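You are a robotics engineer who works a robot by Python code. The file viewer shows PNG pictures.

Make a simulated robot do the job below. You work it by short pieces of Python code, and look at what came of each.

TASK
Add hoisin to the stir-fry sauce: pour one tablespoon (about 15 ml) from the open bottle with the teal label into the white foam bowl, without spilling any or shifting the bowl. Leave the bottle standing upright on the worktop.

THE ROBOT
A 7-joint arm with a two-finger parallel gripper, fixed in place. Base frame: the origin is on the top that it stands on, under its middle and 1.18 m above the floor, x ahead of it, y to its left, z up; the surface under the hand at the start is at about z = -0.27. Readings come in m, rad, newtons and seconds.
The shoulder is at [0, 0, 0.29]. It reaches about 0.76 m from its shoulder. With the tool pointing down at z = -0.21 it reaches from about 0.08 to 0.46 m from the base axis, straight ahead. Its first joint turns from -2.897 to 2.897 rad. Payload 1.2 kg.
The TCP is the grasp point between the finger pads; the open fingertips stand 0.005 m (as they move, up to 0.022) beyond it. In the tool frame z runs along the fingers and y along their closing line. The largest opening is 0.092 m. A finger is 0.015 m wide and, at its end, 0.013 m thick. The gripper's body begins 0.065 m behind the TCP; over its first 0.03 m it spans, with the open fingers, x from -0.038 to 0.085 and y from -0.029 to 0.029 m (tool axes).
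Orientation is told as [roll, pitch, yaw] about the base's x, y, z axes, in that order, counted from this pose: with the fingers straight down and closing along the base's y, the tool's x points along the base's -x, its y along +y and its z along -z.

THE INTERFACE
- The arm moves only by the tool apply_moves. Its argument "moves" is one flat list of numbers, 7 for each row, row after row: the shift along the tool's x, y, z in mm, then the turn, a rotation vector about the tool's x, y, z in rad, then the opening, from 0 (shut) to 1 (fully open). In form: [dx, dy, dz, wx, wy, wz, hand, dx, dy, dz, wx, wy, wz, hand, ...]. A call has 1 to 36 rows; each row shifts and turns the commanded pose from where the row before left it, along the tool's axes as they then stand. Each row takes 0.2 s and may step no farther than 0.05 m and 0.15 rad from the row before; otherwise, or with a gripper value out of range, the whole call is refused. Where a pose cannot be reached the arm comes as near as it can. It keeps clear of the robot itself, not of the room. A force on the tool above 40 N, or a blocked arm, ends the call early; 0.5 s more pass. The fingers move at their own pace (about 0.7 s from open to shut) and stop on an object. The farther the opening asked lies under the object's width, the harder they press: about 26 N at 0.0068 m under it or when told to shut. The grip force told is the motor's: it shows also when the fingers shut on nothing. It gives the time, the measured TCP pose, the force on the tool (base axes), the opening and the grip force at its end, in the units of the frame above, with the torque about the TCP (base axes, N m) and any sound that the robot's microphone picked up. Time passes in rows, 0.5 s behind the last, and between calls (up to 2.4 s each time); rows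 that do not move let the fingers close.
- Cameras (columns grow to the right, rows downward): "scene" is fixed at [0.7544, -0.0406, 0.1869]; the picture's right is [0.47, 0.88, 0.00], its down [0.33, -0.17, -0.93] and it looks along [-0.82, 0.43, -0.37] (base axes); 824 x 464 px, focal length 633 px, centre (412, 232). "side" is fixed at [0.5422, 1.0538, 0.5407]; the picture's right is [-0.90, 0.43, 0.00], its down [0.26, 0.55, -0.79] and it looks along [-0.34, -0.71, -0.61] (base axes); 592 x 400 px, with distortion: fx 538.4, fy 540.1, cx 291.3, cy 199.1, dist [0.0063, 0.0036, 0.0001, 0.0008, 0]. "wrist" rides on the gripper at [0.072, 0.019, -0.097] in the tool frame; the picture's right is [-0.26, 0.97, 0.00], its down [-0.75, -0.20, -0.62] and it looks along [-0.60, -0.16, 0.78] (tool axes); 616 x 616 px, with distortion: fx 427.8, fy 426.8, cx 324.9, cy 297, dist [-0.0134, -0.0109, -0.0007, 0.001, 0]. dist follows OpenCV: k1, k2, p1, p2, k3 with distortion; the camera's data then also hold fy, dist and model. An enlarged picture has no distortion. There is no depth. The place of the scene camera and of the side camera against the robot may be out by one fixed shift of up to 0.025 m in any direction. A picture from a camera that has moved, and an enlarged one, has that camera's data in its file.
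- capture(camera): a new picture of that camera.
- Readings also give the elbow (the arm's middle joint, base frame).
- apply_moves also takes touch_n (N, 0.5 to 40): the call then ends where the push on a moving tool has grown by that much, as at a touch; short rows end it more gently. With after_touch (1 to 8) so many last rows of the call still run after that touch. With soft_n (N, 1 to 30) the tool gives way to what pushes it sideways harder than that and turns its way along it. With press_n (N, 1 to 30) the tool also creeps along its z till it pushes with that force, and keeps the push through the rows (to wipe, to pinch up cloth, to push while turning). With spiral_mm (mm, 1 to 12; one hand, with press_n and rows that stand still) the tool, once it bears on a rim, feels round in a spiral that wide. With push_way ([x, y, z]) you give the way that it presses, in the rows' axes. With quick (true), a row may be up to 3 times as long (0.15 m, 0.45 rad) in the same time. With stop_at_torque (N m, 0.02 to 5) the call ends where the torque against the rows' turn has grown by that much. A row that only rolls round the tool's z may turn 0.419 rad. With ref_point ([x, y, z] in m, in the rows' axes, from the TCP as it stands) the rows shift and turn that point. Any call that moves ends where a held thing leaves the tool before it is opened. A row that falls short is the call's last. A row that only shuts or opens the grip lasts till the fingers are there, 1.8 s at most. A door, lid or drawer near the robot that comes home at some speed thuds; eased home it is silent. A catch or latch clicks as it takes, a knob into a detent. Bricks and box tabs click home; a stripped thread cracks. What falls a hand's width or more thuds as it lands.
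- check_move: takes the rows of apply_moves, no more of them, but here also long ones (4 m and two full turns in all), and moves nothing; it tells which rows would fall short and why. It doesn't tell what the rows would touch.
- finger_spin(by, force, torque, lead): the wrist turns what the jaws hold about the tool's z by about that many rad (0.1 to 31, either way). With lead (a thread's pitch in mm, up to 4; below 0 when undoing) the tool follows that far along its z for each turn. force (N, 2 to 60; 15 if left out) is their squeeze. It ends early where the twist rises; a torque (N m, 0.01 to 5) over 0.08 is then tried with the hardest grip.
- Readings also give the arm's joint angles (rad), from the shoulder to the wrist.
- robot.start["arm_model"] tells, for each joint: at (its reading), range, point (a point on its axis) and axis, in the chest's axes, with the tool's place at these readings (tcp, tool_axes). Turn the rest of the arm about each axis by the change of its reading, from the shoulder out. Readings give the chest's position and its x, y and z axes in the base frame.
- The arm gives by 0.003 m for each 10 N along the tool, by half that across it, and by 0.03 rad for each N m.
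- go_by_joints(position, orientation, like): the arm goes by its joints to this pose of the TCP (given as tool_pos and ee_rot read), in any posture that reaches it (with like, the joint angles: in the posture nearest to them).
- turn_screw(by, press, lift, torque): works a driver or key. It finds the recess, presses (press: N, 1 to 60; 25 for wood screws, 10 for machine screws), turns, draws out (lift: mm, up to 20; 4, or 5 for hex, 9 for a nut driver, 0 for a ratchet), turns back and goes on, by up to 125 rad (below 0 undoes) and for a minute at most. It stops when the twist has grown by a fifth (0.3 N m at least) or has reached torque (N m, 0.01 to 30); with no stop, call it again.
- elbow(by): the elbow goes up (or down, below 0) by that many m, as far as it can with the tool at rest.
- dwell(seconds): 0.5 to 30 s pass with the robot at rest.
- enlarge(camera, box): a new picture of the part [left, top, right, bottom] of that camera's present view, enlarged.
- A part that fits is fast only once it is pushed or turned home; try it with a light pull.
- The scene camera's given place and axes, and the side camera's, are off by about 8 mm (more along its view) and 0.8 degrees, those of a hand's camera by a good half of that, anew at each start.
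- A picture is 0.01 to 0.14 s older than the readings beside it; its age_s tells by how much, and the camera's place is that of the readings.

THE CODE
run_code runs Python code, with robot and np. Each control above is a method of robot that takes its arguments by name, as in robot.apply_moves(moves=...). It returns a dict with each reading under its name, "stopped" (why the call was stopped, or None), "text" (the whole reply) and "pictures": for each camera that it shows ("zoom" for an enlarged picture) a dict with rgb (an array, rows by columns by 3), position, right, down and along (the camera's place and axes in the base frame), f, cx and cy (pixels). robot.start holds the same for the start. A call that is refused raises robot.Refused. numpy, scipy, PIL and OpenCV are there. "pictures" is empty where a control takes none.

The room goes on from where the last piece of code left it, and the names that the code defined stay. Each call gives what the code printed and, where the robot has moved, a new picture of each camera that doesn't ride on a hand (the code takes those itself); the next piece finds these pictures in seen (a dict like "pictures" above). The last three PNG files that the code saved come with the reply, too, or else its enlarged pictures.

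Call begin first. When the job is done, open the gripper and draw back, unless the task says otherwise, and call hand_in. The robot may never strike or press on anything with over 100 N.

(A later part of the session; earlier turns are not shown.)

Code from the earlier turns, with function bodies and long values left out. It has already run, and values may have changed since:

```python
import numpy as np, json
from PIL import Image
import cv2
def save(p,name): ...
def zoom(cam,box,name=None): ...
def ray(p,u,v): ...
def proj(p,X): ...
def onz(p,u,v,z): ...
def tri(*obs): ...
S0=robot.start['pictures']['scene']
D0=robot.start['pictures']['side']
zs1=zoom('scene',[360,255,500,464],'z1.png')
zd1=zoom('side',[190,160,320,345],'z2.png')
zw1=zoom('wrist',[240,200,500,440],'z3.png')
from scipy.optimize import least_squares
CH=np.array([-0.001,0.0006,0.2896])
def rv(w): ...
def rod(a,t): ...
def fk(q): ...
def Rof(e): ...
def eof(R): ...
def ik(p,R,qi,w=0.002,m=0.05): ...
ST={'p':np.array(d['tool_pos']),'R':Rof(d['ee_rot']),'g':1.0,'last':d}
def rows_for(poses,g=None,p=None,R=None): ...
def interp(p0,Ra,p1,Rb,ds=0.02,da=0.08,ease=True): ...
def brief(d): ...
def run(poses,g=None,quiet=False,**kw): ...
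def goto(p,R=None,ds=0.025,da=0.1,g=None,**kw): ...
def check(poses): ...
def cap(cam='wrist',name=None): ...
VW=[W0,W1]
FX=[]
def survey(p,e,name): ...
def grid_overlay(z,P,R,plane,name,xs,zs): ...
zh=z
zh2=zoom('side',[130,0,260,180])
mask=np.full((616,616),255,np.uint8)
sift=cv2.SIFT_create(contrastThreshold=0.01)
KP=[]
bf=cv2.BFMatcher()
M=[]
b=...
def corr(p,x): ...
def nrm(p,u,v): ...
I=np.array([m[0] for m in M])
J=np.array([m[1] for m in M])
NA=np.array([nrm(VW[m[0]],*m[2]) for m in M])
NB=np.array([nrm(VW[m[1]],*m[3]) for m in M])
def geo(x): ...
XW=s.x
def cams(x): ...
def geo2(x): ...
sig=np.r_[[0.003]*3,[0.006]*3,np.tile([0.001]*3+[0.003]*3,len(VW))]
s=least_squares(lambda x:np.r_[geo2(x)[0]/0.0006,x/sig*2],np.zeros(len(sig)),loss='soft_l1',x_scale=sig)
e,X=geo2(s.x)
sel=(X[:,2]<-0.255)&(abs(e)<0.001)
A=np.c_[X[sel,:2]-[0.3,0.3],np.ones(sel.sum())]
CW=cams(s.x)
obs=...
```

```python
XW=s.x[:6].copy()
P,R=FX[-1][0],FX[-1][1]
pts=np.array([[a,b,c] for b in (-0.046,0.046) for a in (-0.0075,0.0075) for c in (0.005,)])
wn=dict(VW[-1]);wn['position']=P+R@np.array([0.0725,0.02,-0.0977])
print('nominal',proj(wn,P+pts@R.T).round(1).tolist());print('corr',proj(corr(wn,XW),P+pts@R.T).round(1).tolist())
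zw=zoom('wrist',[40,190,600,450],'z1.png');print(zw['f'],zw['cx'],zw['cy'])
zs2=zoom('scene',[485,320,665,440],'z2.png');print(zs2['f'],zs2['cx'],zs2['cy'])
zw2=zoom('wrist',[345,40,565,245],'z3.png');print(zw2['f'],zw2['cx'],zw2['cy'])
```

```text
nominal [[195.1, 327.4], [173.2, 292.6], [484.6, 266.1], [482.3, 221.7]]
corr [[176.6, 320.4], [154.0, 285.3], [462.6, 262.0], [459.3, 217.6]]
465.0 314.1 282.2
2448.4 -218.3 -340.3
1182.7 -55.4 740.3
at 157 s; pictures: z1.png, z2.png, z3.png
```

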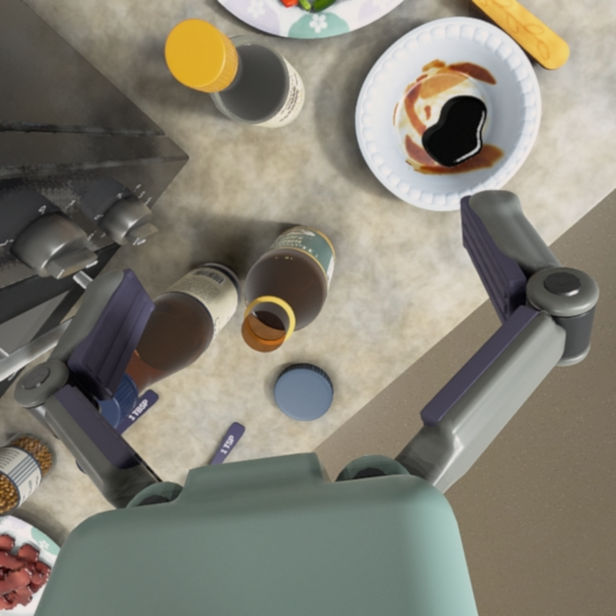

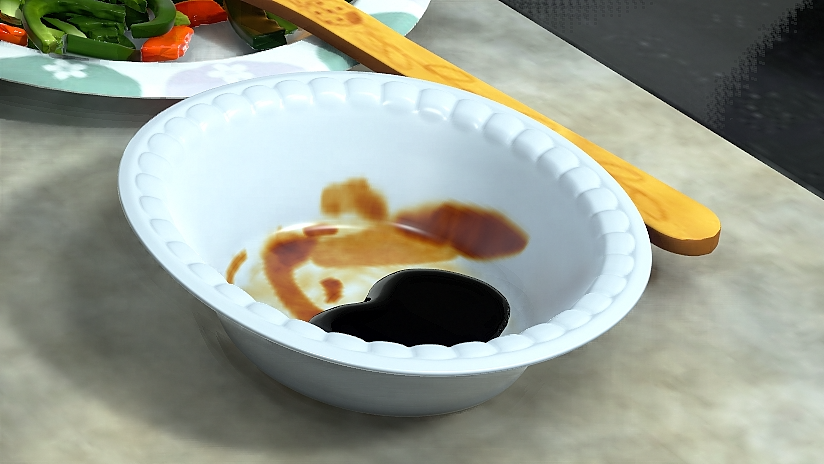

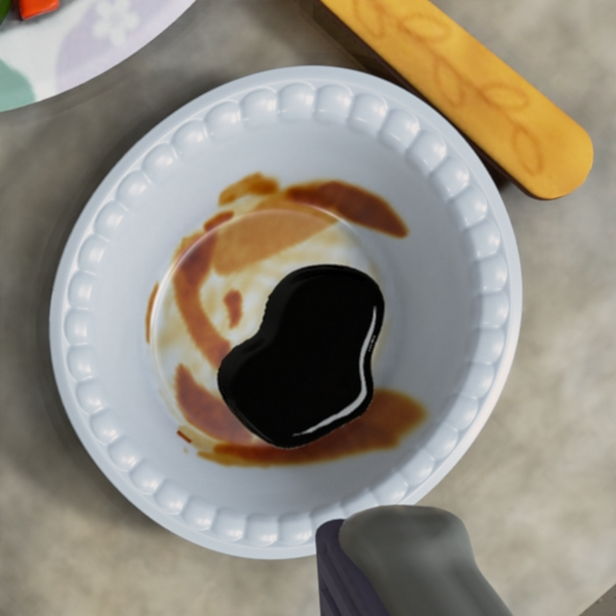

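```python
def like(z,c):
    o=dict(z)
    for k in ('position','right','down','along'): o[k]=c[k]
    return o
zw2c=like(zw2,CW[7])
rimobs=[(zw2c,[(50,330),(522,290),(310,65),(270,559),(110,170),(460,130),(120,495),(480,445)]),
(CW[1],[(365,143),(519,120),(455,60),(424,213)]),(CW[4],[(376,190),(548,160),(485,97),(440,257)]),(CW[5],[(361,332),(430,282),(420,383)]),(CW[2],[(303,20),(388,134),(499,10)])]
def f(x): return np.array([np.linalg.norm(onz(c,u,v,x[2])[:2]-x[:2])-x[3] for c,L in rimobs for u,v in L])
sb=least_squares(f,[0.3,0.42,-0.23,0.075]);BOWL=sb.x;print('bowl',BOWL,abs(sb.fun).max())
K={k:tri(*[(CW[i],*u) for i,u in o.items()])[0] for k,o in obs.items()}
# fingertips in fixed pictures
tip=lambda i,sg:FX[i][0]+FX[i][1]@np.array([0,sg*0.052,0.003])
rimS=[(118,190),(652,255),(330,71),(440,376),(180,100),(560,133),(200,300),(590,337)]
def fs(x):
    c=corr(S0,x);r_=[]
    for cam,X,u in ((like(zs1,c),K['ring'],(407,82)),(c,K['ses'],(446,204)),(c,K['oys'],(310,241)),(like(zh,c),tip(2,-1),(421,340)),(like(zh,c),tip(2,1),(483,415)),(c,tip(5,-1),(441,114)),(c,tip(5,1),(554,118))):
        o,d_=ray(cam,*u);r_+=list((np.eye(3)-np.outer(d_,d_))@(X-o))
    r_+=[np.linalg.norm(onz(like(zs2,c),u,v,BOWL[2])[:2]-BOWL[:2])-BOWL[3] for u,v in rimS]
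    return np.r_[np.array(r_)/0.001,x[:3]/0.015,x[3:]/0.015]
ss=least_squares(fs,np.zeros(6),loss='soft_l1');XS=ss.x;print(XS,ss.fun.round(1))
rimD=[(217,305),(393,308),(305,242),(305,376)]
def fd(x):
    c=corr(D0,x);r_=[]
    for cam,X,u in ((like(zd1,c),K['ring'],(226,58)),(like(zd1,c),K['ses'],(397,50)),(c,K['oys'],(226,136)),(like(zd1,c),K['lid'],(106,158)),(like(zh2,c),tip(2,1),(229,344)),(like(zh2,c),tip(2,-1),(363,340))):
        o,d_=ray(cam,*u);r_+=list((np.eye(3)-np.outer(d_,d_))@(X-o))
    r_+=[np.linalg.norm(onz(like(zd1,c),u,v,BOWL[2])[:2]-BOWL[:2])-BOWL[3] for u,v in rimD]
    return np.r_[np.array(r_)/0.001,x[:3]/0.015,x[3:]/0.015]
sd=least_squares(fd,np.zeros(6),loss='soft_l1');XD=sd.x;print(XD,sd.fun.round(1))
SC=corr(S0,XS);DC=corr(D0,XD)
print('mouth',tri((like(zs1,SC),407,40),(like(zd1,DC),224.5,43),(like(zw1,CW[0]),158.5,487)))
print('mw corner',tri((SC,359,167),(DC,302,128),(CW[0],245,345)))
print('mw low corner',tri((CW[7],209,183),(CW[1],211,22)))
print('handle top',tri((CW[7],24,385),(SC,236,241),(DC,245,124)))
print('knob',tri((CW[7],103,277),(CW[5],455,128)))
```

```text
bowl [ 0.3022  0.4257 -0.2317  0.0755] 0.0016272926086318001
[ 0.023  -0.0043  0.0118 -0.01    0.001  -0.0106] [ -0.8  -1.    0.5   1.5   1.6  -1.4   1.2   0.7  -2.2  18.8  14.  -25.2 -28.3 -18.1  31.4  -0.8   0.2   3.9  -1.3  -0.2   4.    0.7   0.7  -0.6   1.    0.3
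   0.8  -0.8  -1.6   1.5  -0.3   0.8  -0.7   0.1  -0.7]
[-0.0025  0.0115 -0.0002  0.0031  0.0089 -0.0002] [ -1.4  -0.5   1.3   0.   -0.    0.    0.5  -0.1  -0.1  -0.4  -0.1   0.2 -99.8  21.1  -4.2  96.8 -36.5   8.1   0.1   0.4   0.7  -0.5  -0.2   0.8  -0.    0.2
   0.6  -0. ]
mouth (array([ 0.2966,  0.2453, -0.0702]), [0.0015, 0.002, 0.001])
mw corner (array([ 0.1352,  0.247 , -0.0015]), [0.0083, 0.0079, 0.007])
mw low corner (array([ 0.1506,  0.2438, -0.2521]), [0.0007, 0.0007])
handle top (array([ 0.1876,  0.0978, -0.0518]), [0.0013, 0.0017, 0.0017])
knob (array([ 0.1798,  0.1913, -0.0757]), [0.0009, 0.0009])
at 157 s; pictures: none, as the robot has not moved
```

```python
def fs(x):
    c=corr(S0,x);r_=[]
    for cam,X,u in ((like(zs1,c),K['ring'],(407,82)),(c,K['ses'],(446,204)),(c,K['oys'],(310,241)),(like(zh,c),tip(2,1),(419,340)),(like(zh,c),tip(2,-1),(483,413)),(c,tip(5,-1),(441,114)),(c,tip(5,1),(554,118))):
        o,d_=ray(cam,*u);r_+=list((np.eye(3)-np.outer(d_,d_))@(X-o))
    r_+=[np.linalg.norm(onz(like(zs2,c),u,v,BOWL[2])[:2]-BOWL[:2])-BOWL[3] for u,v in rimS]
    return np.r_[np.array(r_)/0.001,x[:3]/0.015,x[3:]/0.015]
ss=least_squares(fs,np.zeros(6),loss='soft_l1');XS=ss.x;print(XS,ss.fun.round(1))
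def fd(x):
    c=corr(D0,x);r_=[]
    for cam,X,u in ((like(zd1,c),K['ring'],(226,58)),(like(zd1,c),K['ses'],(397,50)),(c,K['oys'],(226,136)),(like(zd1,c),K['lid'],(106,158)),(like(zh2,c),tip(2,-1),(229,344)),(like(zh2,c),tip(2,1),(363,340))):
        o,d_=ray(cam,*u);r_+=list((np.eye(3)-np.outer(d_,d_))@(X-o))
    r_+=[np.linalg.norm(onz(like(zd1,c),u,v,BOWL[2])[:2]-BOWL[:2])-BOWL[3] for u,v in rimD]
    return np.r_[np.array(r_)/0.001,x[:3]/0.015,x[3:]/0.015]
sd=least_squares(fd,np.zeros(6),loss='soft_l1');XD=sd.x;print(XD,sd.fun.round(1))
SC=corr(S0,XS);DC=corr(D0,XD)
print('mouth',tri((like(zs1,SC),407,40),(like(zd1,DC),224.5,43),(like(zw1,CW[0]),158.5,487)))
zb=zoom('scene',[375,258,485,368],'z1.png');print(zb['f'],zb['cx'],zb['cy'])
zb2=zoom('scene',[375,354,485,464],'z2.png');print(zb2['f'],zb2['cx'],zb2['cy'])
zb3=zoom('side',[195,170,260,270],'z3.png');print(zb3['f'],zb3['cx'],zb3['cy'])
```

```text
[ 0.0166 -0.0043  0.0126 -0.0091  0.0108 -0.0073] [-0.2 -0.3 -0.   1.4  0.9 -1.9  1.8  1.2 -3.1 -0.8 -0.1  2.   0.2 -0.2 -0.7 -0.6  0.4  3.5 -1.1 -0.1  3.8  0.6  1.  -0.5  1.3  0.1  1.1 -0.7 -1.2  1.1 -0.3
  0.8 -0.6  0.7 -0.5]
[-0.0075 -0.0059 -0.0076 -0.0128  0.0146  0.0058] [-0.7  0.3 -0.1  1.4  0.3 -1.2  2.2 -0.  -1.1 -0.8 -0.3  0.4  0.3 -0.6  0.9 -0.4 -1.3  2.1  1.8  0.2  0.1 -0.4 -0.5 -0.4 -0.5 -0.9  1.   0.4]
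mouth (array([ 0.2959,  0.2448, -0.0693]), [0.0011, 0.0012, 0.0004])
2671.0 336.1 -109.7
2671.0 336.1 -514.6
2154.8 551.3 116.0
at 157 s; pictures: z1.png, z2.png, z3.png
```

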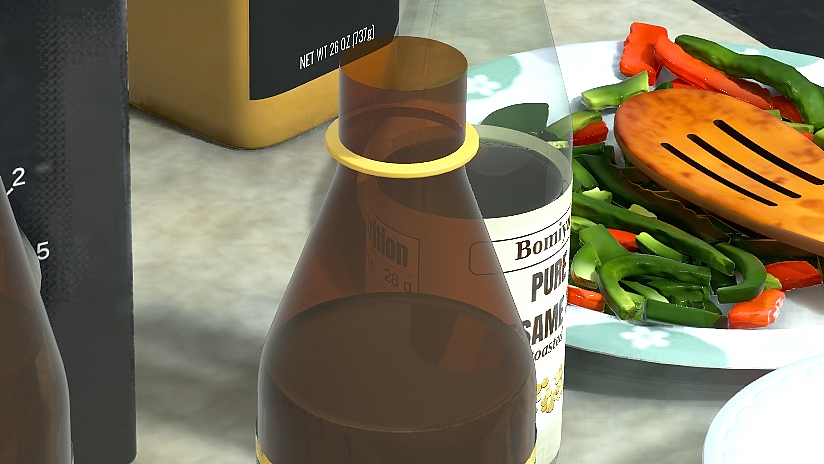

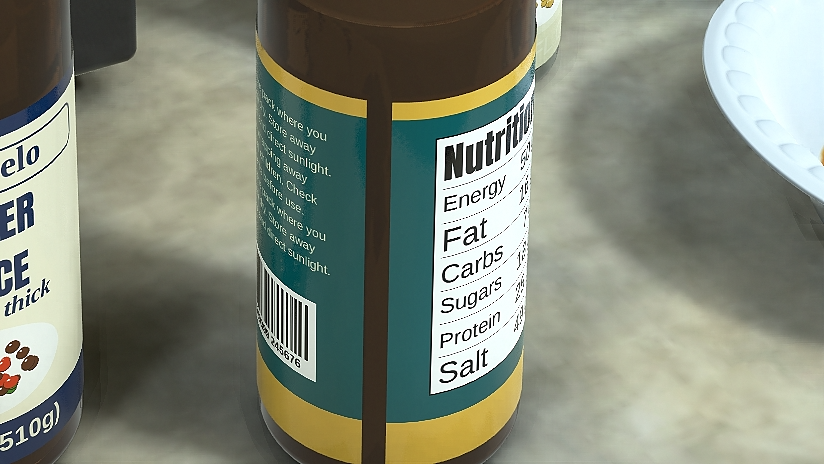

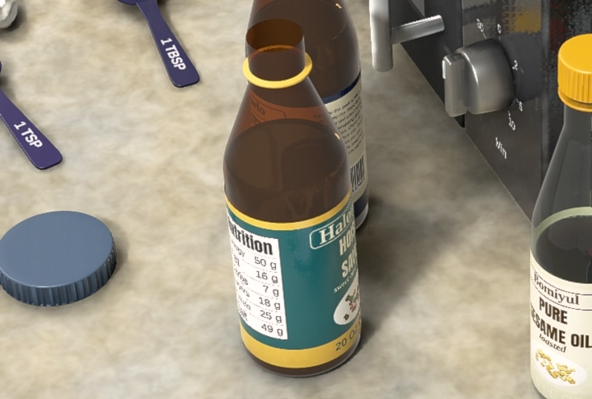

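```python
BX=np.array([0.2957,0.2447])
def sil(c,u,v,ax=BX):
    o,d_=ray(c,u,v);t=((ax-o[:2])@d_[:2])/(d_[:2]@d_[:2]);X=o+d_*t
    return round(float(X[2]),4),round(float(np.cross(d_[:2]/np.linalg.norm(d_[:2]),ax-o[:2])),4)
cb=like(zb,SC);cb2=like(zb2,SC)
for u in [(340,62),(468,65),(338,125),(466,128),(325,138),(479,142),(337,168),(467,170),(300,255),(502,260),(270,325),(526,330),(258,380),(536,385),(256,445),(536,450)]: print(u,sil(cb,*u))
for u in [(256,45),(536,50),(257,350),(523,350),(259,410),(519,410)]: print(u,sil(cb2,*u))
# level circle
L=[(400,293),(300,313),(271,350),(500,320),(529,360),(400,432),(300,405),(480,418)]
f=lambda x:np.array([np.linalg.norm(onz(cb,u,v,x[0])[:2]-BX)-x[1] for u,v in L])
sl=least_squares(f,[-0.14,0.03]);print('level',sl.x,sl.fun)
L2=[(403,36),(340,62),(468,66),(403,91)]
f=lambda x:np.array([np.linalg.norm(onz(cb,u,v,x[0])[:2]-BX)-x[1] for u,v in L2])
sl=least_squares(f,[-0.07,0.015]);print('mouth',sl.x,sl.fun)
```

```text
(340, 62) (-0.068, -0.0138)
(468, 65) (-0.068, 0.0141)
(338, 125) (-0.0834, -0.0141)
(466, 128) (-0.0834, 0.0141)
(325, 138) (-0.0866, -0.0169)
(479, 142) (-0.0867, 0.0171)
(337, 168) (-0.0941, -0.0142)
(467, 170) (-0.0938, 0.0146)
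(300, 255) (-0.1161, -0.0223)
(502, 260) (-0.116, 0.0231)
(270, 325) (-0.1341, -0.029)
(526, 330) (-0.1336, 0.0292)
(258, 380) (-0.1486, -0.0317)
(536, 385) (-0.1479, 0.032)
(256, 445) (-0.1661, -0.0322)
(536, 450) (-0.1653, 0.0327)
(256, 45) (-0.1675, -0.0322)
(536, 50) (-0.1667, 0.0327)
(257, 350) (-0.2554, -0.032)
(523, 350) (-0.2528, 0.0329)
(259, 410) (-0.2739, -0.0315)
(519, 410) (-0.2712, 0.0326)
level [-0.1431  0.0296] [-0.0004  0.0001 -0.0006  0.0005  0.0006  0.     -0.0004  0.0002]
mouth [-0.0681  0.0139] [-0.0001 -0.      0.0003 -0.0001]
at 157 s; pictures: none, as the robot has not moved
```

```python
P,R=FX[-1][0],FX[-1][1]
zf=like(zoom('scene',[420,0,590,130]),SC)
grid_overlay(zf,P,R,'yz','z1.png',np.arange(-0.07,0.071,0.01),np.arange(-0.1,0.011,0.01))
c1=like(zs1,SC)
for u in [(89,270),(234,262),(87,230),(231,225),(95,170),(218,170),(113,90),(190,85),(105,10),(192,10),(101,420),(240,410)]: print(u,sil(c1,*u,ax=K['oys'][:2]))
cd=like(zd1,DC)
for u in [(363,165),(426,165),(362,220),(423,220),(379,60),(415,60),(375,110),(418,110)]: print('ses',u,sil(cd,*u,ax=K['ses'][:2]))
HP=np.array([0,0.004,0.104,0.121,0.136,0.154,0.176,0.2005]);RP=np.array([0.030,0.0325,0.0325,0.0319,0.0291,0.0227,0.0143,0.014])
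hs=np.arange(0.0035,0.2005,0.0005);rs=np.interp(hs,HP,RP)-0.0012
def vol_below(theta,extra=0):
    # volume under the horizontal plane through the inner lip (+extra head)
    zl=0.2005*np.cos(theta)-rs[-1]*np.sin(theta)+extra
    c=np.clip((zl-hs*np.cos(theta))/np.sin(theta)/rs,-1,1)
    A=rs**2*(np.pi/2+np.arcsin(c)+c*np.sqrt(1-c*c));return A.sum()*0.0005*1e6,(A*hs).sum()/A.sum()
V0=(np.pi*rs[hs<0.1264]**2).sum()*0.0005*1e6;print('V0',V0)
for t in range(60,96,3): print(t,np.round(vol_below(np.radians(t)),3),np.round(vol_below(np.radians(t),0.005)[0]),np.round(vol_below(np.radians(t),0.01)[0]))
```

```text
(89, 270) (-0.1737, -0.0329)
(234, 262) (-0.1763, 0.0299)
(87, 230) (-0.1534, -0.0325)
(231, 225) (-0.1571, 0.0291)
(95, 170) (-0.1245, -0.0273)
(218, 170) (-0.1293, 0.0243)
(113, 90) (-0.0877, -0.0177)
(190, 85) (-0.0879, 0.014)
(105, 10) (-0.0513, -0.0187)
(192, 10) (-0.0537, 0.0161)
(101, 420) (-0.255, -0.0327)
(240, 410) (-0.2577, 0.0306)
ses (363, 165) (-0.1897, -0.0286)
ses (426, 165) (-0.1879, 0.0304)
ses (362, 220) (-0.2623, -0.0297)
ses (423, 220) (-0.2604, 0.0298)
ses (379, 60) (-0.0661, -0.0144)
ses (415, 60) (-0.0653, 0.0169)
ses (375, 110) (-0.1228, -0.0177)
ses (418, 110) (-0.1217, 0.0211)
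V0 376.4372619795034
60 [453.921   0.078] 463.0 467.0
63 [447.574   0.077] 460.0 467.0
66 [438.359   0.076] 454.0 465.0
69 [425.393   0.074] 445.0 460.0
72 [407.099   0.072] 432.0 452.0
75 [380.469   0.07 ] 412.0 438.0
78 [339.528   0.068] 382.0 417.0
81 [284.613   0.068] 333.0 379.0
84 [224.776   0.069] 276.0 326.0
87 [164.374   0.071] 215.0 267.0
90 [106.822   0.074] 154.0 206.0
93 [56.014  0.084] 98.0 146.0
at 157 s; pictures: z1.png
```

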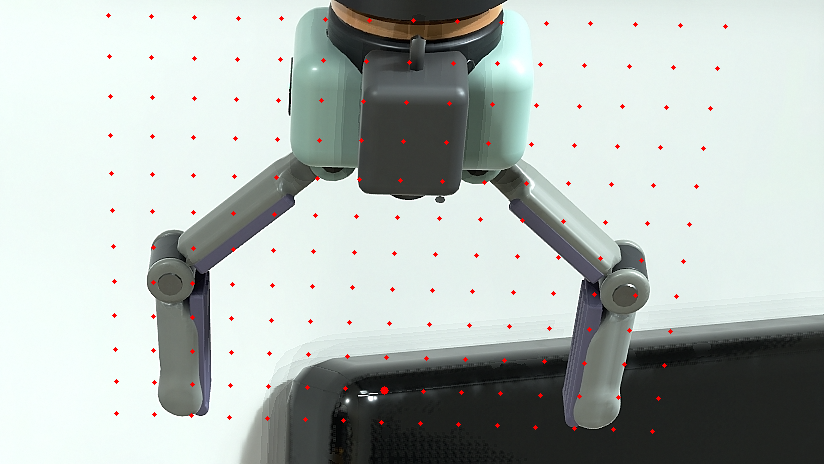

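```python
ZT=-0.2695
def hand_spheres(op):
    y=op/2;yk=y+0.009;zk=-0.065+np.sqrt(0.0503**2-(yk-0.018)**2);S=[]
    for sg in (-1,1):
        for x in (-0.003,0.003):
            for t in np.linspace(0,0.030,6): S.append([x,sg*(y+0.0065),zk+t,0.0068])
            for t in np.linspace(0,1,6): S.append([x,sg*(0.018+(yk-0.018)*t),-0.065+(zk+0.065)*t,0.007])
            S.append([x*1.5,sg*yk,zk,0.007])
    nf=len(S)
    for x in (-0.012,0,0.012):
        for yy in (-0.021,-0.007,0.007,0.021):
            for z in (-0.073,-0.09): S.append([x,yy,z,0.0095])
    for yy in (-0.006,0.006):
        for z in (-0.079,-0.09,-0.10): S.append([-0.032,yy,z,0.008])
    S+=[[0,0,-0.115,0.026],[0,0,-0.15,0.032],[0,0,-0.196,0.042],[0.083,0.022,-0.112,0.022],[0.05,0.012,-0.12,0.012],[0.07,0.02,-0.14,0.012]]
    return np.array(S),nf
def sd_rev(X,ax,Z,Rr):
    r_=np.linalg.norm(X[:,:2]-ax,axis=1);zz=np.linspace(Z[0],Z[-1],60);rr=np.interp(zz,Z,Rr)
    return np.sqrt(np.maximum(r_[:,None]-rr,0)**2+(X[:,2:3]-zz)**2).min(1)
def sd_box(X,lo,hi): return np.linalg.norm(np.maximum(np.maximum(np.array(lo)-X,X-np.array(hi)),0),axis=1)
OBS={'oys':lambda X:sd_rev(X,K['oys'][:2],[ZT,-0.17,-0.155,-0.127,-0.088,-0.06,-0.037],[0.032,0.032,0.031,0.026,0.016,0.018,0.018]),
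'ses':lambda X:sd_rev(X,K['ses'][:2],[ZT,-0.18,-0.122,-0.08,-0.055],[0.03,0.03,0.02,0.016,0.016]),
'mw':lambda X:np.minimum(sd_box(X,[-0.19,-0.23,ZT],[0.153,0.247,0.0]),np.minimum(sd_box(X,[0.15,0.085,-0.23],[0.198,0.11,-0.045]),sd_box(X,[0.15,0.165,-0.18],[0.185,0.215,-0.05]))),
'bowl':lambda X:sd_rev(X,BOWL[:2],[ZT,-0.2305],[0.045,0.076]),
'top':lambda X:X[:,2]-(ZT+0.012),
'plate':lambda X:sd_rev(X,np.array([0.10,0.48]),[ZT,-0.22],[0.12,0.12])}
def clear(P,R,op,q=None,extra=None):
    S,_=hand_spheres(op);X=P+S[:,:3]@R.T;r_=S[:,3]
    if q is not None:
        pts=fk(q)[2];L=np.array([pts[3]+(pts[5]-pts[3])*t for t in np.linspace(0,0.9,8)]);X=np.r_[X,L];r_=np.r_[r_,[0.045]*8]
    return {k:round(float((f(X)-r_).min()),4) for k,f in {**OBS,**(extra or {})}.items()}
def graspR(phi,a,camup=False):
    b=np.array([np.cos(phi),np.sin(phi),0]);z=-b*np.sin(a)-np.array([0,0,np.cos(a)])
    x=b*np.cos(a)-np.array([0,0,np.sin(a)])
    if camup:x=-x
    return np.stack([x,np.cross(z,x),z],1)
rng=np.random.default_rng(0)
qn=np.array(ST['last']['joint angles'])
for h in (0.085,0.1):
  for a in (50,55,60,70):
    for phi in (295,305,315):
        R=graspR(np.radians(phi),np.radians(a));P=np.r_[BX,ZT+h];out=[]
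        for q7 in (-2,0,2):
            q,err=ik(P,R,np.array([-0.3,1.7,0,0.8,0,1,q7]),w=0.0005);out.append((round(err,3),q))
        err,q=min(out,key=lambda t:t[0])
        c=clear(P,R,0.082,q);print(h,a,phi,err,q.round(2),c['oys'],c['mw'],c['top'])
```

```text
0.085 50 295 0.0 [ 0.05  1.91  0.45  1.05 -0.37  0.62 -1.95] 0.0144 0.0604 0.0594
0.085 50 305 0.0 [-0.02  1.95  0.47  0.86 -0.34  0.84 -2.02] 0.0109 0.0627 0.0594
0.085 50 315 0.001 [-0.09  2.01  0.59  0.66 -0.1   1.08 -2.27] 0.0107 0.067 0.0594
0.085 55 295 0.0 [ 0.08  1.98  0.51  0.94 -0.4   0.74 -1.98] 0.0135 0.0604 0.0473
0.085 55 305 0.004 [ 0.01  2.01  0.55  0.79 -0.31  0.94 -2.08] 0.0103 0.0626 0.0473
0.085 55 315 0.012 [-0.05  2.01  0.61  0.69 -0.12  1.09 -2.28] 0.0105 0.067 0.0473
0.085 60 295 0.008 [ 0.07  2.01  0.43  0.89 -0.59  0.75 -1.85] 0.0123 0.0604 0.0351
0.085 60 305 0.015 [ 0.05  2.01  0.56  0.82 -0.35  0.95 -2.07] 0.0097 0.0626 0.0351
0.085 60 315 0.023 [-0.02  2.01  0.62  0.72 -0.14  1.11 -2.28] 0.0102 0.067 0.0351
0.085 70 295 0.032 [ 0.12  2.01  0.42  0.93 -0.7   0.74 -1.82] 0.0109 0.0604 0.0113
0.085 70 305 0.04 [ 0.11  2.01  0.56  0.88 -0.43  0.96 -2.04] 0.0091 0.0627 0.0113
0.085 70 315 0.047 [ 0.04  2.01  0.65  0.78 -0.17  1.14 -2.27] 0.01 0.0671 0.0113
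0.1 50 295 0.0 [ 0.06  1.84  0.44  1.13 -0.38  0.59 -1.94] 0.0153 0.0603 0.0744
0.1 50 305 0.0 [-0.01  1.88  0.45  0.96 -0.35  0.8  -2.01] 0.0118 0.0625 0.0744
0.1 50 315 0.0 [-0.08  1.94  0.48  0.75 -0.31  1.03 -2.09] 0.0117 0.0669 0.0744
0.1 55 295 0.0 [ 0.1   1.92  0.49  1.04 -0.41  0.7  -1.96] 0.0142 0.0603 0.0623
0.1 55 305 0.0 [ 0.02  1.97  0.53  0.84 -0.36  0.93 -2.03] 0.011 0.0625 0.0623
0.1 55 315 0.003 [-0.06  2.01  0.65  0.66 -0.07  1.15 -2.31] 0.0112 0.0669 0.0623
0.1 60 295 0.0 [ 0.13  2.    0.56  0.93 -0.42  0.82 -1.99] 0.0133 0.0603 0.0501
0.1 60 305 0.006 [ 0.06  2.01  0.6   0.81 -0.31  1.   -2.09] 0.0104 0.0625 0.0501
0.1 60 315 0.014 [-0.02  2.01  0.66  0.7  -0.09  1.16 -2.31] 0.0109 0.0669 0.0501
0.1 70 295 0.023 [ 0.14  2.01  0.46  0.93 -0.68  0.79 -1.83] 0.0115 0.0603 0.0263
0.1 70 305 0.031 [ 0.12  2.01  0.6   0.87 -0.39  1.01 -2.06] 0.0094 0.0626 0.0263
0.1 70 315 0.038 [ 0.05  2.01  0.69  0.76 -0.12  1.19 -2.3 ] 0.0103 0.0671 0.0263
at 157 s; pictures: none, as the robot has not moved
```

```python
HG=0.095;AG=np.radians(53);PHI=np.radians(295);HB=0.2005
RG=graspR(PHI,AG);PG=np.r_[BX,ZT+HG]
qg,err=ik(PG,RG,np.array([0.06,1.84,0.44,1.13,-0.38,0.59,-1.94]));print(qg,err,clear(PG,RG,0.082,qg))
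def Rz(t): return rv([0,0,t])
def pour_pose(lip,psi,th,gam):
    h=np.array([np.cos(psi),np.sin(psi),0]);Q=rv(np.cross([0,0,1],h)*th)
    P=np.array(lip)-Q@(h*0.0135+np.array([0,0,HB-HG]))
    return P,Q@Rz(gam)@RG
def bottle_pts(P,R):
    u=R@RG.T@np.array([0,0,1.]);e1=np.cross(u,[0.3,0.9,0.1]);e1/=np.linalg.norm(e1);e2=np.cross(u,e1)
    return np.array([P+u*(h-HG)+np.interp(h,HP,RP)*(e1*np.cos(t)+e2*np.sin(t)) for h in np.linspace(0.001,HB,21) for t in np.arange(0,6.28,0.3)])
def bclear(P,R):
    X=bottle_pts(P,R);o={k:round(float(f(X).min()),4) for k,f in OBS.items()};o['top']=round(float(X[:,2].min()-ZT),4);return o
for psi in (75,90,105,120):
    for gam in (-50,-35,-20,0,20,40):
        q=qg.copy();s_=''
        for th,lip in ((0,(0.30,0.29,-0.04)),(30,(0.30,0.35,-0.07)),(60,(0.30,0.42,-0.13)),(75,(0.30,0.425,-0.168)),(86,(0.30,0.425,-0.17))):
            P,R=pour_pose(lip,np.radians(psi),np.radians(th),np.radians(gam));q,err=ik(P,R,q)
            s_+=' %.3f'%err
            if th==75: q75=q.copy();c=clear(P,R,0.065,q);b=bclear(P,R)
        print(psi,gam,s_,q75.round(2),'ses',c['ses'],'oys',min(c['oys'],b['oys']),'bowl',b['bowl'],'top',b['top'])
```

```text
[ 0.0723  1.9073  0.4612  1.0463 -0.4099  0.6604 -1.9472] 8.881850782620974e-06 {'oys': 0.0143, 'ses': 0.0981, 'mw': 0.0603, 'bowl': 0.0944, 'top': 0.0621, 'plate': 0.1718}
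75 -50  0.000 0.000 0.000 0.001 0.019 [-1.03  2.   -0.17  0.26  0.21  1.22 -0.34] ses 0.0211 oys 0.0436 bowl 0.0223 top 0.0333
75 -35  0.000 0.000 0.000 0.008 0.027 [-0.92  2.   -0.07  0.22  0.02  1.28 -0.43] ses 0.0241 oys 0.0436 bowl 0.0223 top 0.0333
75 -20  0.000 0.000 0.000 0.023 0.040 [-0.83  2.    0.06  0.22  0.    1.34 -0.65] ses 0.024 oys 0.0436 bowl 0.0223 top 0.0333
75 0  0.000 0.000 0.021 0.051 0.065 [-0.74  2.01  0.21  0.21 -0.    1.44 -0.91] ses 0.0294 oys 0.0436 bowl 0.0223 top 0.0333
75 20  0.000 0.003 0.057 0.084 0.095 [-0.67  2.01  0.32  0.24  0.    1.55 -1.13] ses 0.0394 oys 0.0436 bowl 0.0223 top 0.0333
75 40  0.014 0.040 0.095 0.120 0.129 [-0.63  2.01  0.38  0.27  0.01  1.67 -1.33] ses 0.0521 oys 0.0436 bowl 0.0223 top 0.0333
90 -50  0.000 0.000 0.000 0.000 0.008 [-1.13  1.99 -0.12  0.37  0.66  0.93 -0.71] ses 0.0234 oys 0.0458 bowl 0.0225 top 0.0336
90 -35  0.000 0.000 0.000 0.001 0.015 [-1.03  1.98 -0.19  0.3   0.31  1.11 -0.67] ses 0.0473 oys 0.0458 bowl 0.0225 top 0.0336
90 -20  0.000 0.000 0.000 0.013 0.028 [-0.92  1.99 -0.17  0.22  0.01  1.24 -0.66] ses 0.0523 oys 0.0458 bowl 0.0225 top 0.0336
90 0  0.000 0.000 0.012 0.041 0.054 [-0.83  1.98 -0.02  0.21 -0.    1.35 -0.94] ses 0.0544 oys 0.0458 bowl 0.0225 top 0.0336
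90 20  0.000 0.000 0.049 0.075 0.086 [-0.77  1.98  0.08  0.21 -0.    1.47 -1.17] ses 0.0618 oys 0.0458 bowl 0.0225 top 0.0336
90 40  0.016 0.035 0.087 0.112 0.122 [-0.73  1.99  0.14  0.21 -0.    1.61 -1.38] ses 0.073 oys 0.0458 bowl 0.0225 top 0.0336
105 -50  0.000 0.000 0.000 0.001 0.002 [-1.13  2.01  0.16  0.43  0.96  0.38 -0.98] ses -0.0042 oys 0.0717 bowl 0.0221 top 0.0334
105 -35  0.000 0.000 0.000 0.000 0.001 [-1.06  1.96  0.13  0.42  0.83  0.59 -1.17] ses 0.0291 oys 0.0717 bowl 0.0221 top 0.0334
105 -20  0.000 0.000 0.000 0.001 0.011 [-1.01  1.99 -0.24  0.3   0.28  1.02 -0.89] ses 0.0602 oys 0.0717 bowl 0.0221 top 0.0334
105 0  0.000 0.000 0.001 0.026 0.037 [-0.9   1.99 -0.22  0.21  0.    1.21 -0.96] ses 0.0808 oys 0.0717 bowl 0.0221 top 0.0334
105 20  0.000 0.000 0.037 0.060 0.070 [-0.84  1.97 -0.12  0.21 -0.    1.34 -1.21] ses 0.0863 oys 0.0717 bowl 0.0221 top 0.0334
105 40  0.017 0.029 0.076 0.098 0.107 [-0.81  1.96 -0.07  0.21 -0.    1.48 -1.43] ses 0.0948 oys 0.0717 bowl 0.0221 top 0.0334
120 -50  0.000 0.000 0.000 0.001 0.007 [-1.07  2.01  0.25  0.6   0.96 -0.13 -0.95] ses -0.0335 oys 0.0589 bowl 0.022 top 0.0335
120 -35  0.000 0.000 0.000 0.000 0.001 [-0.83  1.98  0.81  0.6   1.   -0.4  -1.61] ses -0.0002 oys 0.0703 bowl 0.022 top 0.0335
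120 -20  0.000 0.000 0.000 0.000 0.000 [-0.96  1.92  0.31  0.51  0.83  0.29 -1.5 ] ses 0.0366 oys 0.0884 bowl 0.022 top 0.0335
120 0  0.000 0.000 0.000 0.008 0.016 [-0.95  2.01 -0.39  0.22  0.02  1.01 -0.97] ses 0.0723 oys 0.1173 bowl 0.022 top 0.0335
120 20  0.000 0.000 0.023 0.042 0.048 [-0.9   1.98 -0.28  0.21  0.    1.16 -1.25] ses 0.0931 oys 0.1173 bowl 0.022 top 0.0335
120 40  0.019 0.023 0.062 0.079 0.085 [-0.88  1.96 -0.23  0.21 -0.    1.31 -1.47] ses 0.1027 oys 0.1173 bowl 0.022 top 0.0335
at 157 s; pictures: none, as the robot has not moved
```

```python
res=[]
for psi in (90,98,106,114):
    for gam in (-45,-38,-31,-24):
        q=qg.copy();s_=''
        for th,lip in ((0,(0.30,0.29,-0.04)),(30,(0.30,0.35,-0.07)),(60,(0.297,0.415,-0.125)),(75,(0.297,0.415,-0.155)),(84,(0.297,0.415,-0.155))):
            P,R=pour_pose(lip,np.radians(psi),np.radians(th),np.radians(gam));q,err=ik(P,R,q)
            s_+=' %.3f'%np.linalg.norm(P-0.196*R[:,2]-CH)
            if th==75: q75=q.copy()
        c=clear(P,R,0.065,q);b=bclear(P,R)
        print(psi,gam,s_,q75.round(2),q.round(2),'ses',c['ses'],'mw',c['mw'],'oys',min(c['oys'],b['oys']))
```

```text
90 -45  0.422 0.425 0.501 0.538 0.555 [-1.04  1.91  0.24  0.46  0.97  0.69 -1.11] [-1.14  1.98 -0.29  0.33  0.56  1.2  -0.72] ses 0.0374 mw 0.0627 oys 0.0351
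90 -38  0.432 0.431 0.506 0.543 0.560 [-1.01  1.88  0.15  0.49  0.82  0.83 -1.09] [-1.08  1.97 -0.32  0.28  0.35  1.29 -0.65] ses 0.0494 mw 0.0655 oys 0.0351
90 -31  0.443 0.441 0.514 0.550 0.568 [-0.99  1.88  0.04  0.46  0.62  0.99 -1.03] [-1.01  1.98 -0.34  0.22  0.04  1.36 -0.49] ses 0.0512 mw 0.0685 oys 0.0351
90 -24  0.455 0.453 0.524 0.560 0.577 [-0.96  1.93 -0.08  0.34  0.33  1.18 -0.89] [-0.97  1.97 -0.28  0.22  0.01  1.39 -0.57] ses 0.0536 mw 0.074 oys 0.0351
98 -45  0.424 0.426 0.497 0.531 0.545 [-0.99  1.95  0.61  0.42  1.17  0.21 -1.36] [-1.18  1.99 -0.17  0.36  0.86  0.94 -0.97] ses 0.035 mw 0.0559 oys 0.0445
98 -38  0.433 0.432 0.501 0.535 0.549 [-0.99  1.9   0.38  0.5   1.03  0.48 -1.3 ] [-1.14  1.96 -0.2   0.37  0.73  1.04 -0.98] ses 0.0486 mw 0.0631 oys 0.0445
98 -31  0.444 0.441 0.508 0.541 0.556 [-0.99  1.87  0.19  0.52  0.84  0.72 -1.23] [-1.1   1.96 -0.28  0.33  0.52  1.16 -0.9 ] ses 0.0621 mw 0.0666 oys 0.0445
98 -24  0.456 0.452 0.517 0.550 0.565 [-0.99  1.88  0.03  0.47  0.62  0.93 -1.15] [-1.02  1.98 -0.39  0.23  0.08  1.31 -0.63] ses 0.0646 mw 0.0674 oys 0.0445
106 -45  0.425 0.428 0.494 0.524 0.535 [-0.85  1.98  0.95  0.56  1.21 -0.35 -1.48] [-1.15  2.01  0.15  0.35  1.12  0.49 -1.23] ses 0.0164 mw 0.0434 oys 0.0643
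106 -38  0.434 0.433 0.496 0.526 0.538 [-0.89  1.91  0.7   0.58  1.14 -0.02 -1.45] [-1.13  1.97  0.07  0.38  1.02  0.64 -1.25] ses 0.031 mw 0.0531 oys 0.0643
106 -31  0.445 0.441 0.502 0.532 0.544 [-0.93  1.87  0.46  0.58  1.02  0.3  -1.42] [-1.12  1.95 -0.06  0.4   0.87  0.83 -1.21] ses 0.0456 mw 0.0621 oys 0.0643
106 -24  0.458 0.451 0.510 0.539 0.552 [-0.97  1.85  0.23  0.56  0.84  0.6  -1.36] [-1.1   1.94 -0.21  0.37  0.64  1.02 -1.12] ses 0.0598 mw 0.0679 oys 0.0643
114 -45  0.426 0.431 0.492 0.518 0.526 [-0.75  2.01  1.06  0.72  1.16 -0.69 -1.52] [-0.97  2.01  0.82  0.46  1.24 -0.39 -1.49] ses -0.0065 mw 0.0325 oys 0.0758
114 -38  0.436 0.435 0.493 0.519 0.528 [-0.8   1.92  0.82  0.73  1.12 -0.35 -1.48] [-0.97  1.99  0.79  0.42  1.22 -0.25 -1.6 ] ses 0.0113 mw 0.0425 oys 0.0782
114 -31  0.447 0.442 0.497 0.523 0.532 [-0.84  1.86  0.63  0.72  1.04 -0.07 -1.48] [-1.03  1.95  0.45  0.41  1.14  0.19 -1.55] ses 0.0291 mw 0.0525 oys 0.0828
114 -24  0.459 0.452 0.504 0.529 0.539 [-0.89  1.83  0.45  0.68  0.94  0.2  -1.48] [-1.07  1.92  0.13  0.44  0.97  0.56 -1.44] ses 0.0439 mw 0.0623 oys 0.0893
at 157 s; pictures: none, as the robot has not moved
```

```python
def pathclear(poses,op,held=False,q=None):
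    q=np.array(ST['last']['joint angles']) if q is None else q;mn={};me=0
    for P,R in poses:
        q,err=ik(P,R,q);me=max(me,err);c=clear(P,R,op,q)
        if held: c.update({'b_'+k:v for k,v in bclear(P,R).items()})
        for k,v in c.items(): mn[k]=min(mn.get(k,9),v)
    print('min clear',mn,'ikerr',round(me,4),'q end',q.round(2))
p1=np.array([0.33,0.25,0.08]);R1=Rof([0,0,np.radians(40)]);R2=graspR(PHI,np.radians(15));p3=np.r_[BX,0.03]
path=interp(ST['p'],ST['R'],p1,R1,0.025,0.1)+interp(p1,R1,p1,R2,0.025,0.1)+interp(p1,R2,p3,RG,0.025,0.08)
pathclear(path,0.092);check([(p1,R1),(p1,R2),(p3,RG),(PG,RG)])
d=run(path)
cap('wrist','w.png');
```

```text
min clear {'oys': 0.0767, 'ses': 0.1372, 'mw': 0.0934, 'bowl': 0.2672, 'top': 0.2666, 'plate': 0.2995} ikerr 0.0 q end [-0.13  1.16  0.03  1.71 -0.94  0.4  -1.52]
every row is in reach
t 169.0 pos [0.2967, 0.2448, 0.0321] rot [0.001, -0.925, 2.007] F [-0.9, -0.1, 1.0] None T [-0.02, 0.01, -0.01] open 0.092 0.1 q [-0.129, 1.161, 0.042, 1.705, -0.937, 0.403, -1.522] stop None
  >> joints allow a turn about the tool's z of: [5.236, -1.571]
  err mm [1.  0.1 2.1] rad [-0.0003  0.0005  0.0007]
at 169 s; pictures: scene, side, w.png
```

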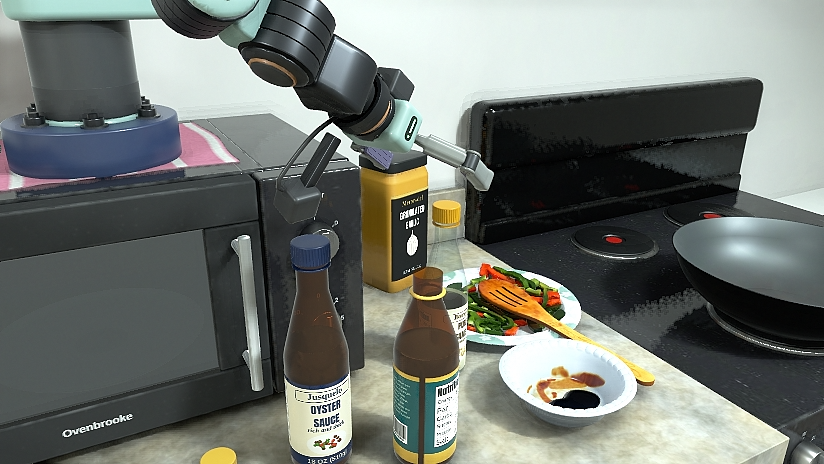

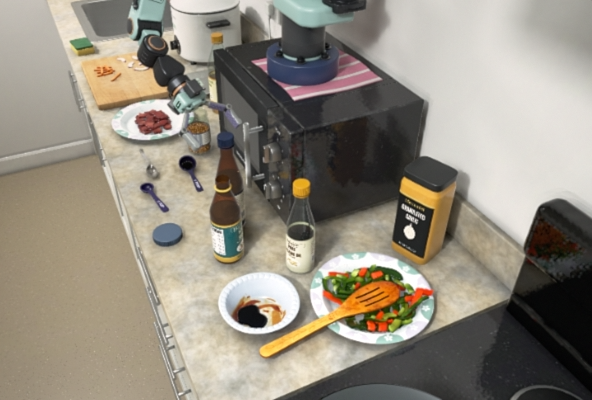

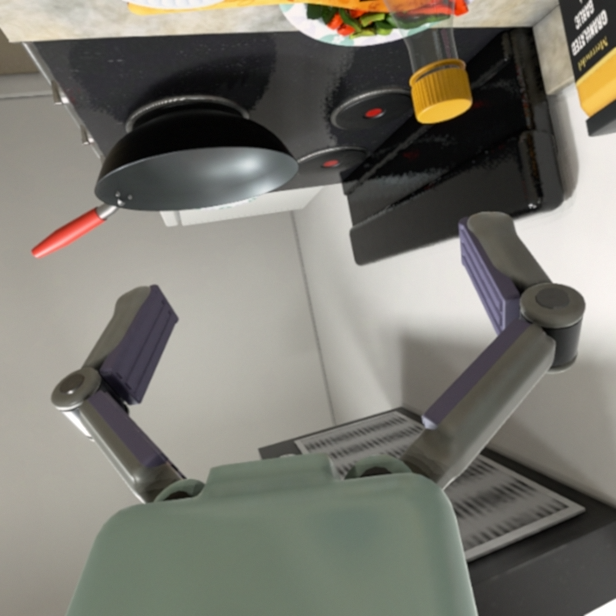

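```python
from scipy.interpolate import PchipInterpolator
PSI=np.radians(106);LIP=np.array([0.298,0.417,-0.155])
def mkpath():
    global fK
    l0=np.r_[BX+0.0135*np.array([np.cos(PSI),np.sin(PSI)]),ZT+HB+0.06]
    kf=np.array([[0,0,*l0],[30,-4,0.305,0.345,-0.04],[48,-18,0.300,0.405,-0.08],[58,-29,LIP[0],LIP[1],-0.108],[70,-29,LIP[0],LIP[1],-0.149],[74,-29,*LIP],[95,-29,*LIP]])
    fK=PchipInterpolator(kf[:,0],kf[:,1:])
mkpath()
def PP(th):
    k=fK(th);return pour_pose(k[1:],PSI,np.radians(th),np.radians(k[0]))
q=qg.copy()
for th in (0,10,20,30,40,48,54,60,66,70,74,78,82,86):
    P,R=PP(th);q,err=ik(P,R,q);c=clear(P,R,0.065,q);b=bclear(P,R)
    print(th,P.round(3),q.round(2),round(err,4),'hand',c['oys'],c['ses'],c['mw'],'bottle',b['oys'],b['ses'],b['bowl'],b['top'])
check([(PG,RG)]+[PP(t) for t in (0,10,20,30,40,48,54,60,66,70,74,78,82,86)])
```

```text
0 [ 0.296  0.245 -0.115] [ 0.12  1.69  0.46  1.34 -0.39  0.57 -1.93] 0.0 hand 0.0314 0.1043 0.0678 bottle 0.0399 0.0922 0.0778 0.061
10 [ 0.308  0.255 -0.117] [ 0.01  1.6   0.45  1.36 -0.26  0.49 -1.85] 0.0 hand 0.0475 0.1049 0.0827 bottle 0.0449 0.1038 0.0813 0.055
20 [ 0.317  0.267 -0.121] [-0.11  1.54  0.45  1.36 -0.12  0.42 -1.75] 0.0 hand 0.0585 0.1026 0.0949 bottle 0.0519 0.105 0.0829 0.05
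30 [ 0.323  0.283 -0.125] [-0.25  1.51  0.44  1.33  0.04  0.38 -1.64] 0.0 hand 0.0561 0.0977 0.1052 bottle 0.0599 0.1023 0.0794 0.0482
40 [ 0.324  0.307 -0.132] [-0.41  1.5   0.44  1.28  0.23  0.3  -1.48] 0.0 hand 0.0511 0.0866 0.1174 bottle 0.0724 0.0954 0.065 0.0458
48 [ 0.324  0.321 -0.141] [-0.55  1.53  0.44  1.24  0.4   0.21 -1.34] 0.0 hand 0.0517 0.0811 0.1005 bottle 0.0789 0.0917 0.0555 0.0434
54 [ 0.324  0.325 -0.147] [-0.65  1.56  0.43  1.2   0.55  0.12 -1.2 ] 0.0 hand 0.053 0.0757 0.0806 bottle 0.0789 0.09 0.051 0.0423
60 [ 0.325  0.323 -0.156] [-0.74  1.61  0.4   1.1   0.65  0.15 -1.16] 0.0 hand 0.0584 0.0677 0.0741 bottle 0.0753 0.089 0.047 0.0402
66 [ 0.326  0.319 -0.168] [-0.83  1.7   0.35  0.93  0.73  0.26 -1.19] 0.0 hand 0.0653 0.0584 0.0747 bottle 0.0712 0.087 0.0383 0.0353
70 [ 0.327  0.317 -0.172] [-0.9   1.76  0.3   0.8   0.77  0.36 -1.21] 0.0 hand 0.0707 0.0523 0.0756 bottle 0.0691 0.0867 0.0345 0.0362
74 [ 0.327  0.316 -0.171] [-0.97  1.82  0.23  0.67  0.82  0.48 -1.24] 0.0 hand 0.0769 0.0504 0.0753 bottle 0.0676 0.0865 0.0351 0.0431
78 [ 0.327  0.315 -0.164] [-1.03  1.86  0.13  0.55  0.84  0.62 -1.25] 0.0 hand 0.0837 0.0506 0.0714 bottle 0.0666 0.0874 0.0416 0.0565
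82 [ 0.327  0.315 -0.156] [-1.1   1.92 -0.05  0.44  0.81  0.81 -1.19] 0.0001 hand 0.0912 0.0505 0.0668 bottle 0.0662 0.0886 0.0468 0.0693
86 [ 0.327  0.315 -0.149] [-1.14  1.97 -0.26  0.36  0.68  1.02 -1.06] 0.0001 hand 0.0999 0.0513 0.0632 bottle 0.0668 0.0892 0.0526 0.0824
every row is in reach
at 169 s; pictures: scene, side
```

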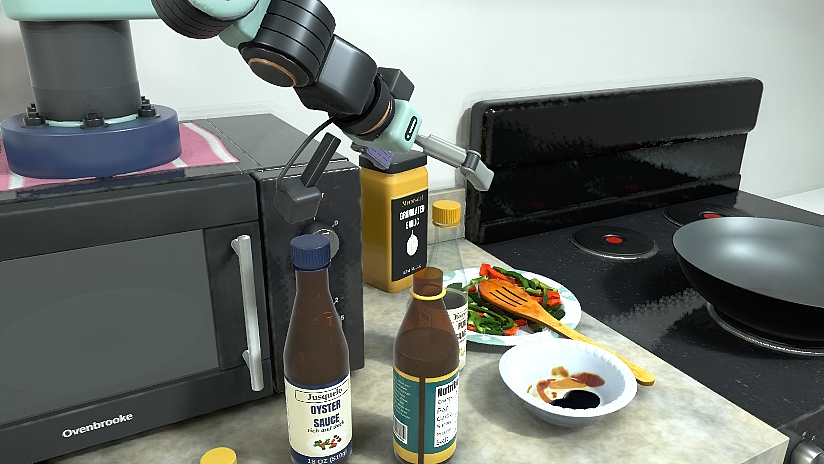

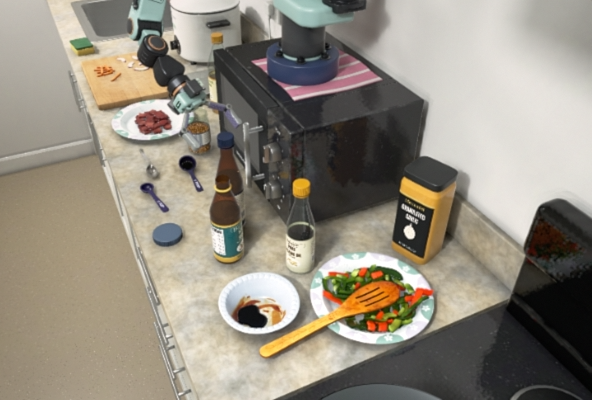

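```python
BOXL=[358,310,495,387];BOXB=[495,335,643,418];BOXD=[210,268,309,335]
REF_L=[zoom('scene',BOXL) for i in range(4)];save(REF_L[0],'z1.png')
REF_B=zoom('scene',BOXB);REF_D=zoom('side',BOXD);REF_DL=zoom('side',[178,175,277,242])
print(REF_L[0]['f'],REF_B['f'],REF_D['f'])
d=goto(np.r_[BX,-0.10],RG,ds=0.015,g=0.9)
robot.dwell(seconds=0.5)
w=corr(cap('wrist'),XW);im=w['rgb'].copy()
for h in np.arange(0,0.2,0.01):
    for sg in (-1,0,1):
        v=np.r_[BX,0]-w['position'];v[2]=0;n=np.cross(v/np.linalg.norm(v),[0,0,1])
        u=proj(w,np.r_[BX,ZT+h]+sg*n*np.interp(h,HP,RP))[0];cv2.circle(im,(int(u[0]),int(u[1])),2,(255,0,0),-1)
Image.fromarray(im).save('w.png')
```

```text
3808.4 3525.4 3218.8
t 172.0 pos [0.2965, 0.246, -0.0982] rot [0.001, -0.925, 2.007] F [0.2, -0.1, 0.2] None T [0.02, -0.03, 0.01] open 0.0826 0.1 q [-0.126, 1.592, 0.056, 1.33, -0.901, 0.391, -1.585] stop None
  >> joints allow a turn about the tool's z of: [5.585, -1.745]
  err mm [0.8 1.3 1.8] rad [-0.0003  0.0005  0.0007]
at 172 s; pictures: scene, side, z1.png, w.png
```

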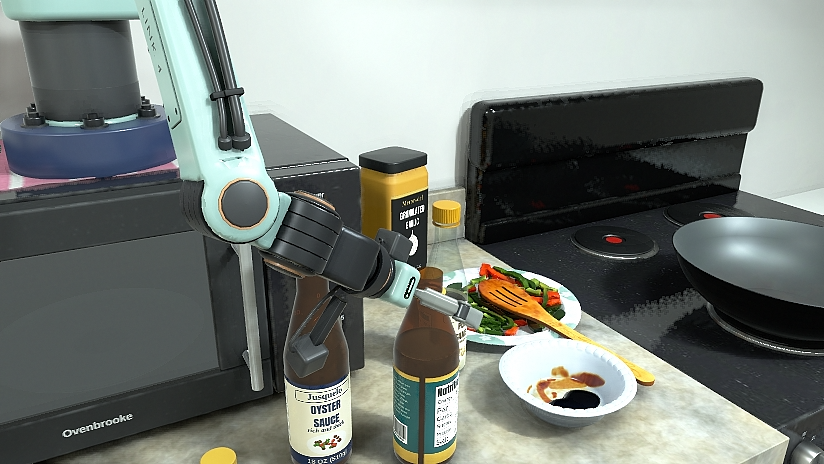

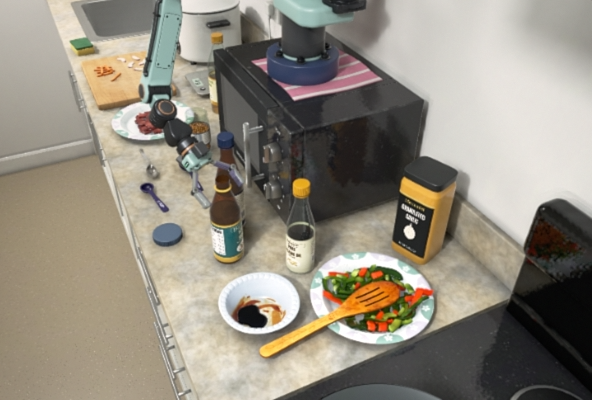

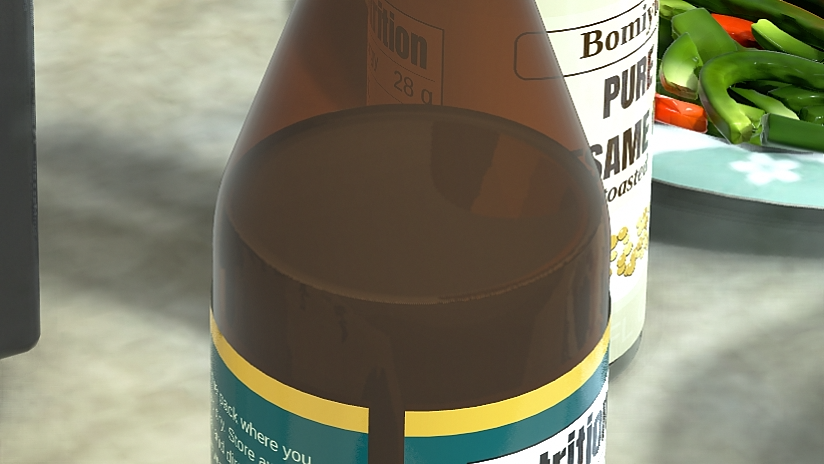

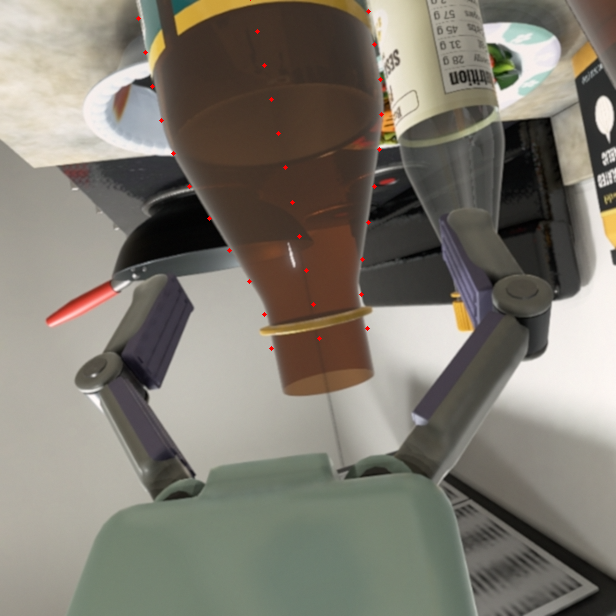

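```python
path=interp(ST['p'],ST['R'],PG+[-0.0005,-0.0008,-0.0015],RG,0.01,0.1)
pathclear(path,0.0826)
d=run(path,touch_n=4)
robot.dwell(seconds=0.5)
w=corr(cap('wrist'),XW);im=w['rgb'].copy()
for h in np.arange(0,0.2,0.01):
    for sg in (-1,0,1):
        v=np.r_[BX,0]-w['position'];v[2]=0;n=np.cross(v/np.linalg.norm(v),[0,0,1])
        u=proj(w,np.r_[BX,ZT+h]+sg*n*np.interp(h,HP,RP))[0];cv2.circle(im,(int(u[0]),int(u[1])),2,(255,0,0),-1)
Image.fromarray(im).save('w.png')
zoom('side',[150,140,290,270],'z1.png');
```

```text
min clear {'oys': 0.0131, 'ses': 0.0985, 'mw': 0.0594, 'bowl': 0.0943, 'top': 0.0606, 'plate': 0.1721} ikerr 0.0 q end [-0.1   1.91  0.11  0.93 -0.88  0.51 -1.56]
t 176.2 pos [0.2958, 0.2454, -0.1737] rot [0.001, -0.925, 2.007] F [-0.4, 0.3, 0.0] None T [-0.02, -0.02, -0.01] open 0.0826 0.1 q [-0.103, 1.902, 0.112, 0.93, -0.881, 0.503, -1.555] stop None
  >> joints allow a turn about the tool's z of: [5.585, -1.92]
  err mm [0.6 1.5 2.3] rad [-0.0003  0.0005  0.0007]
at 177 s; pictures: scene, side, w.png, z1.png
```

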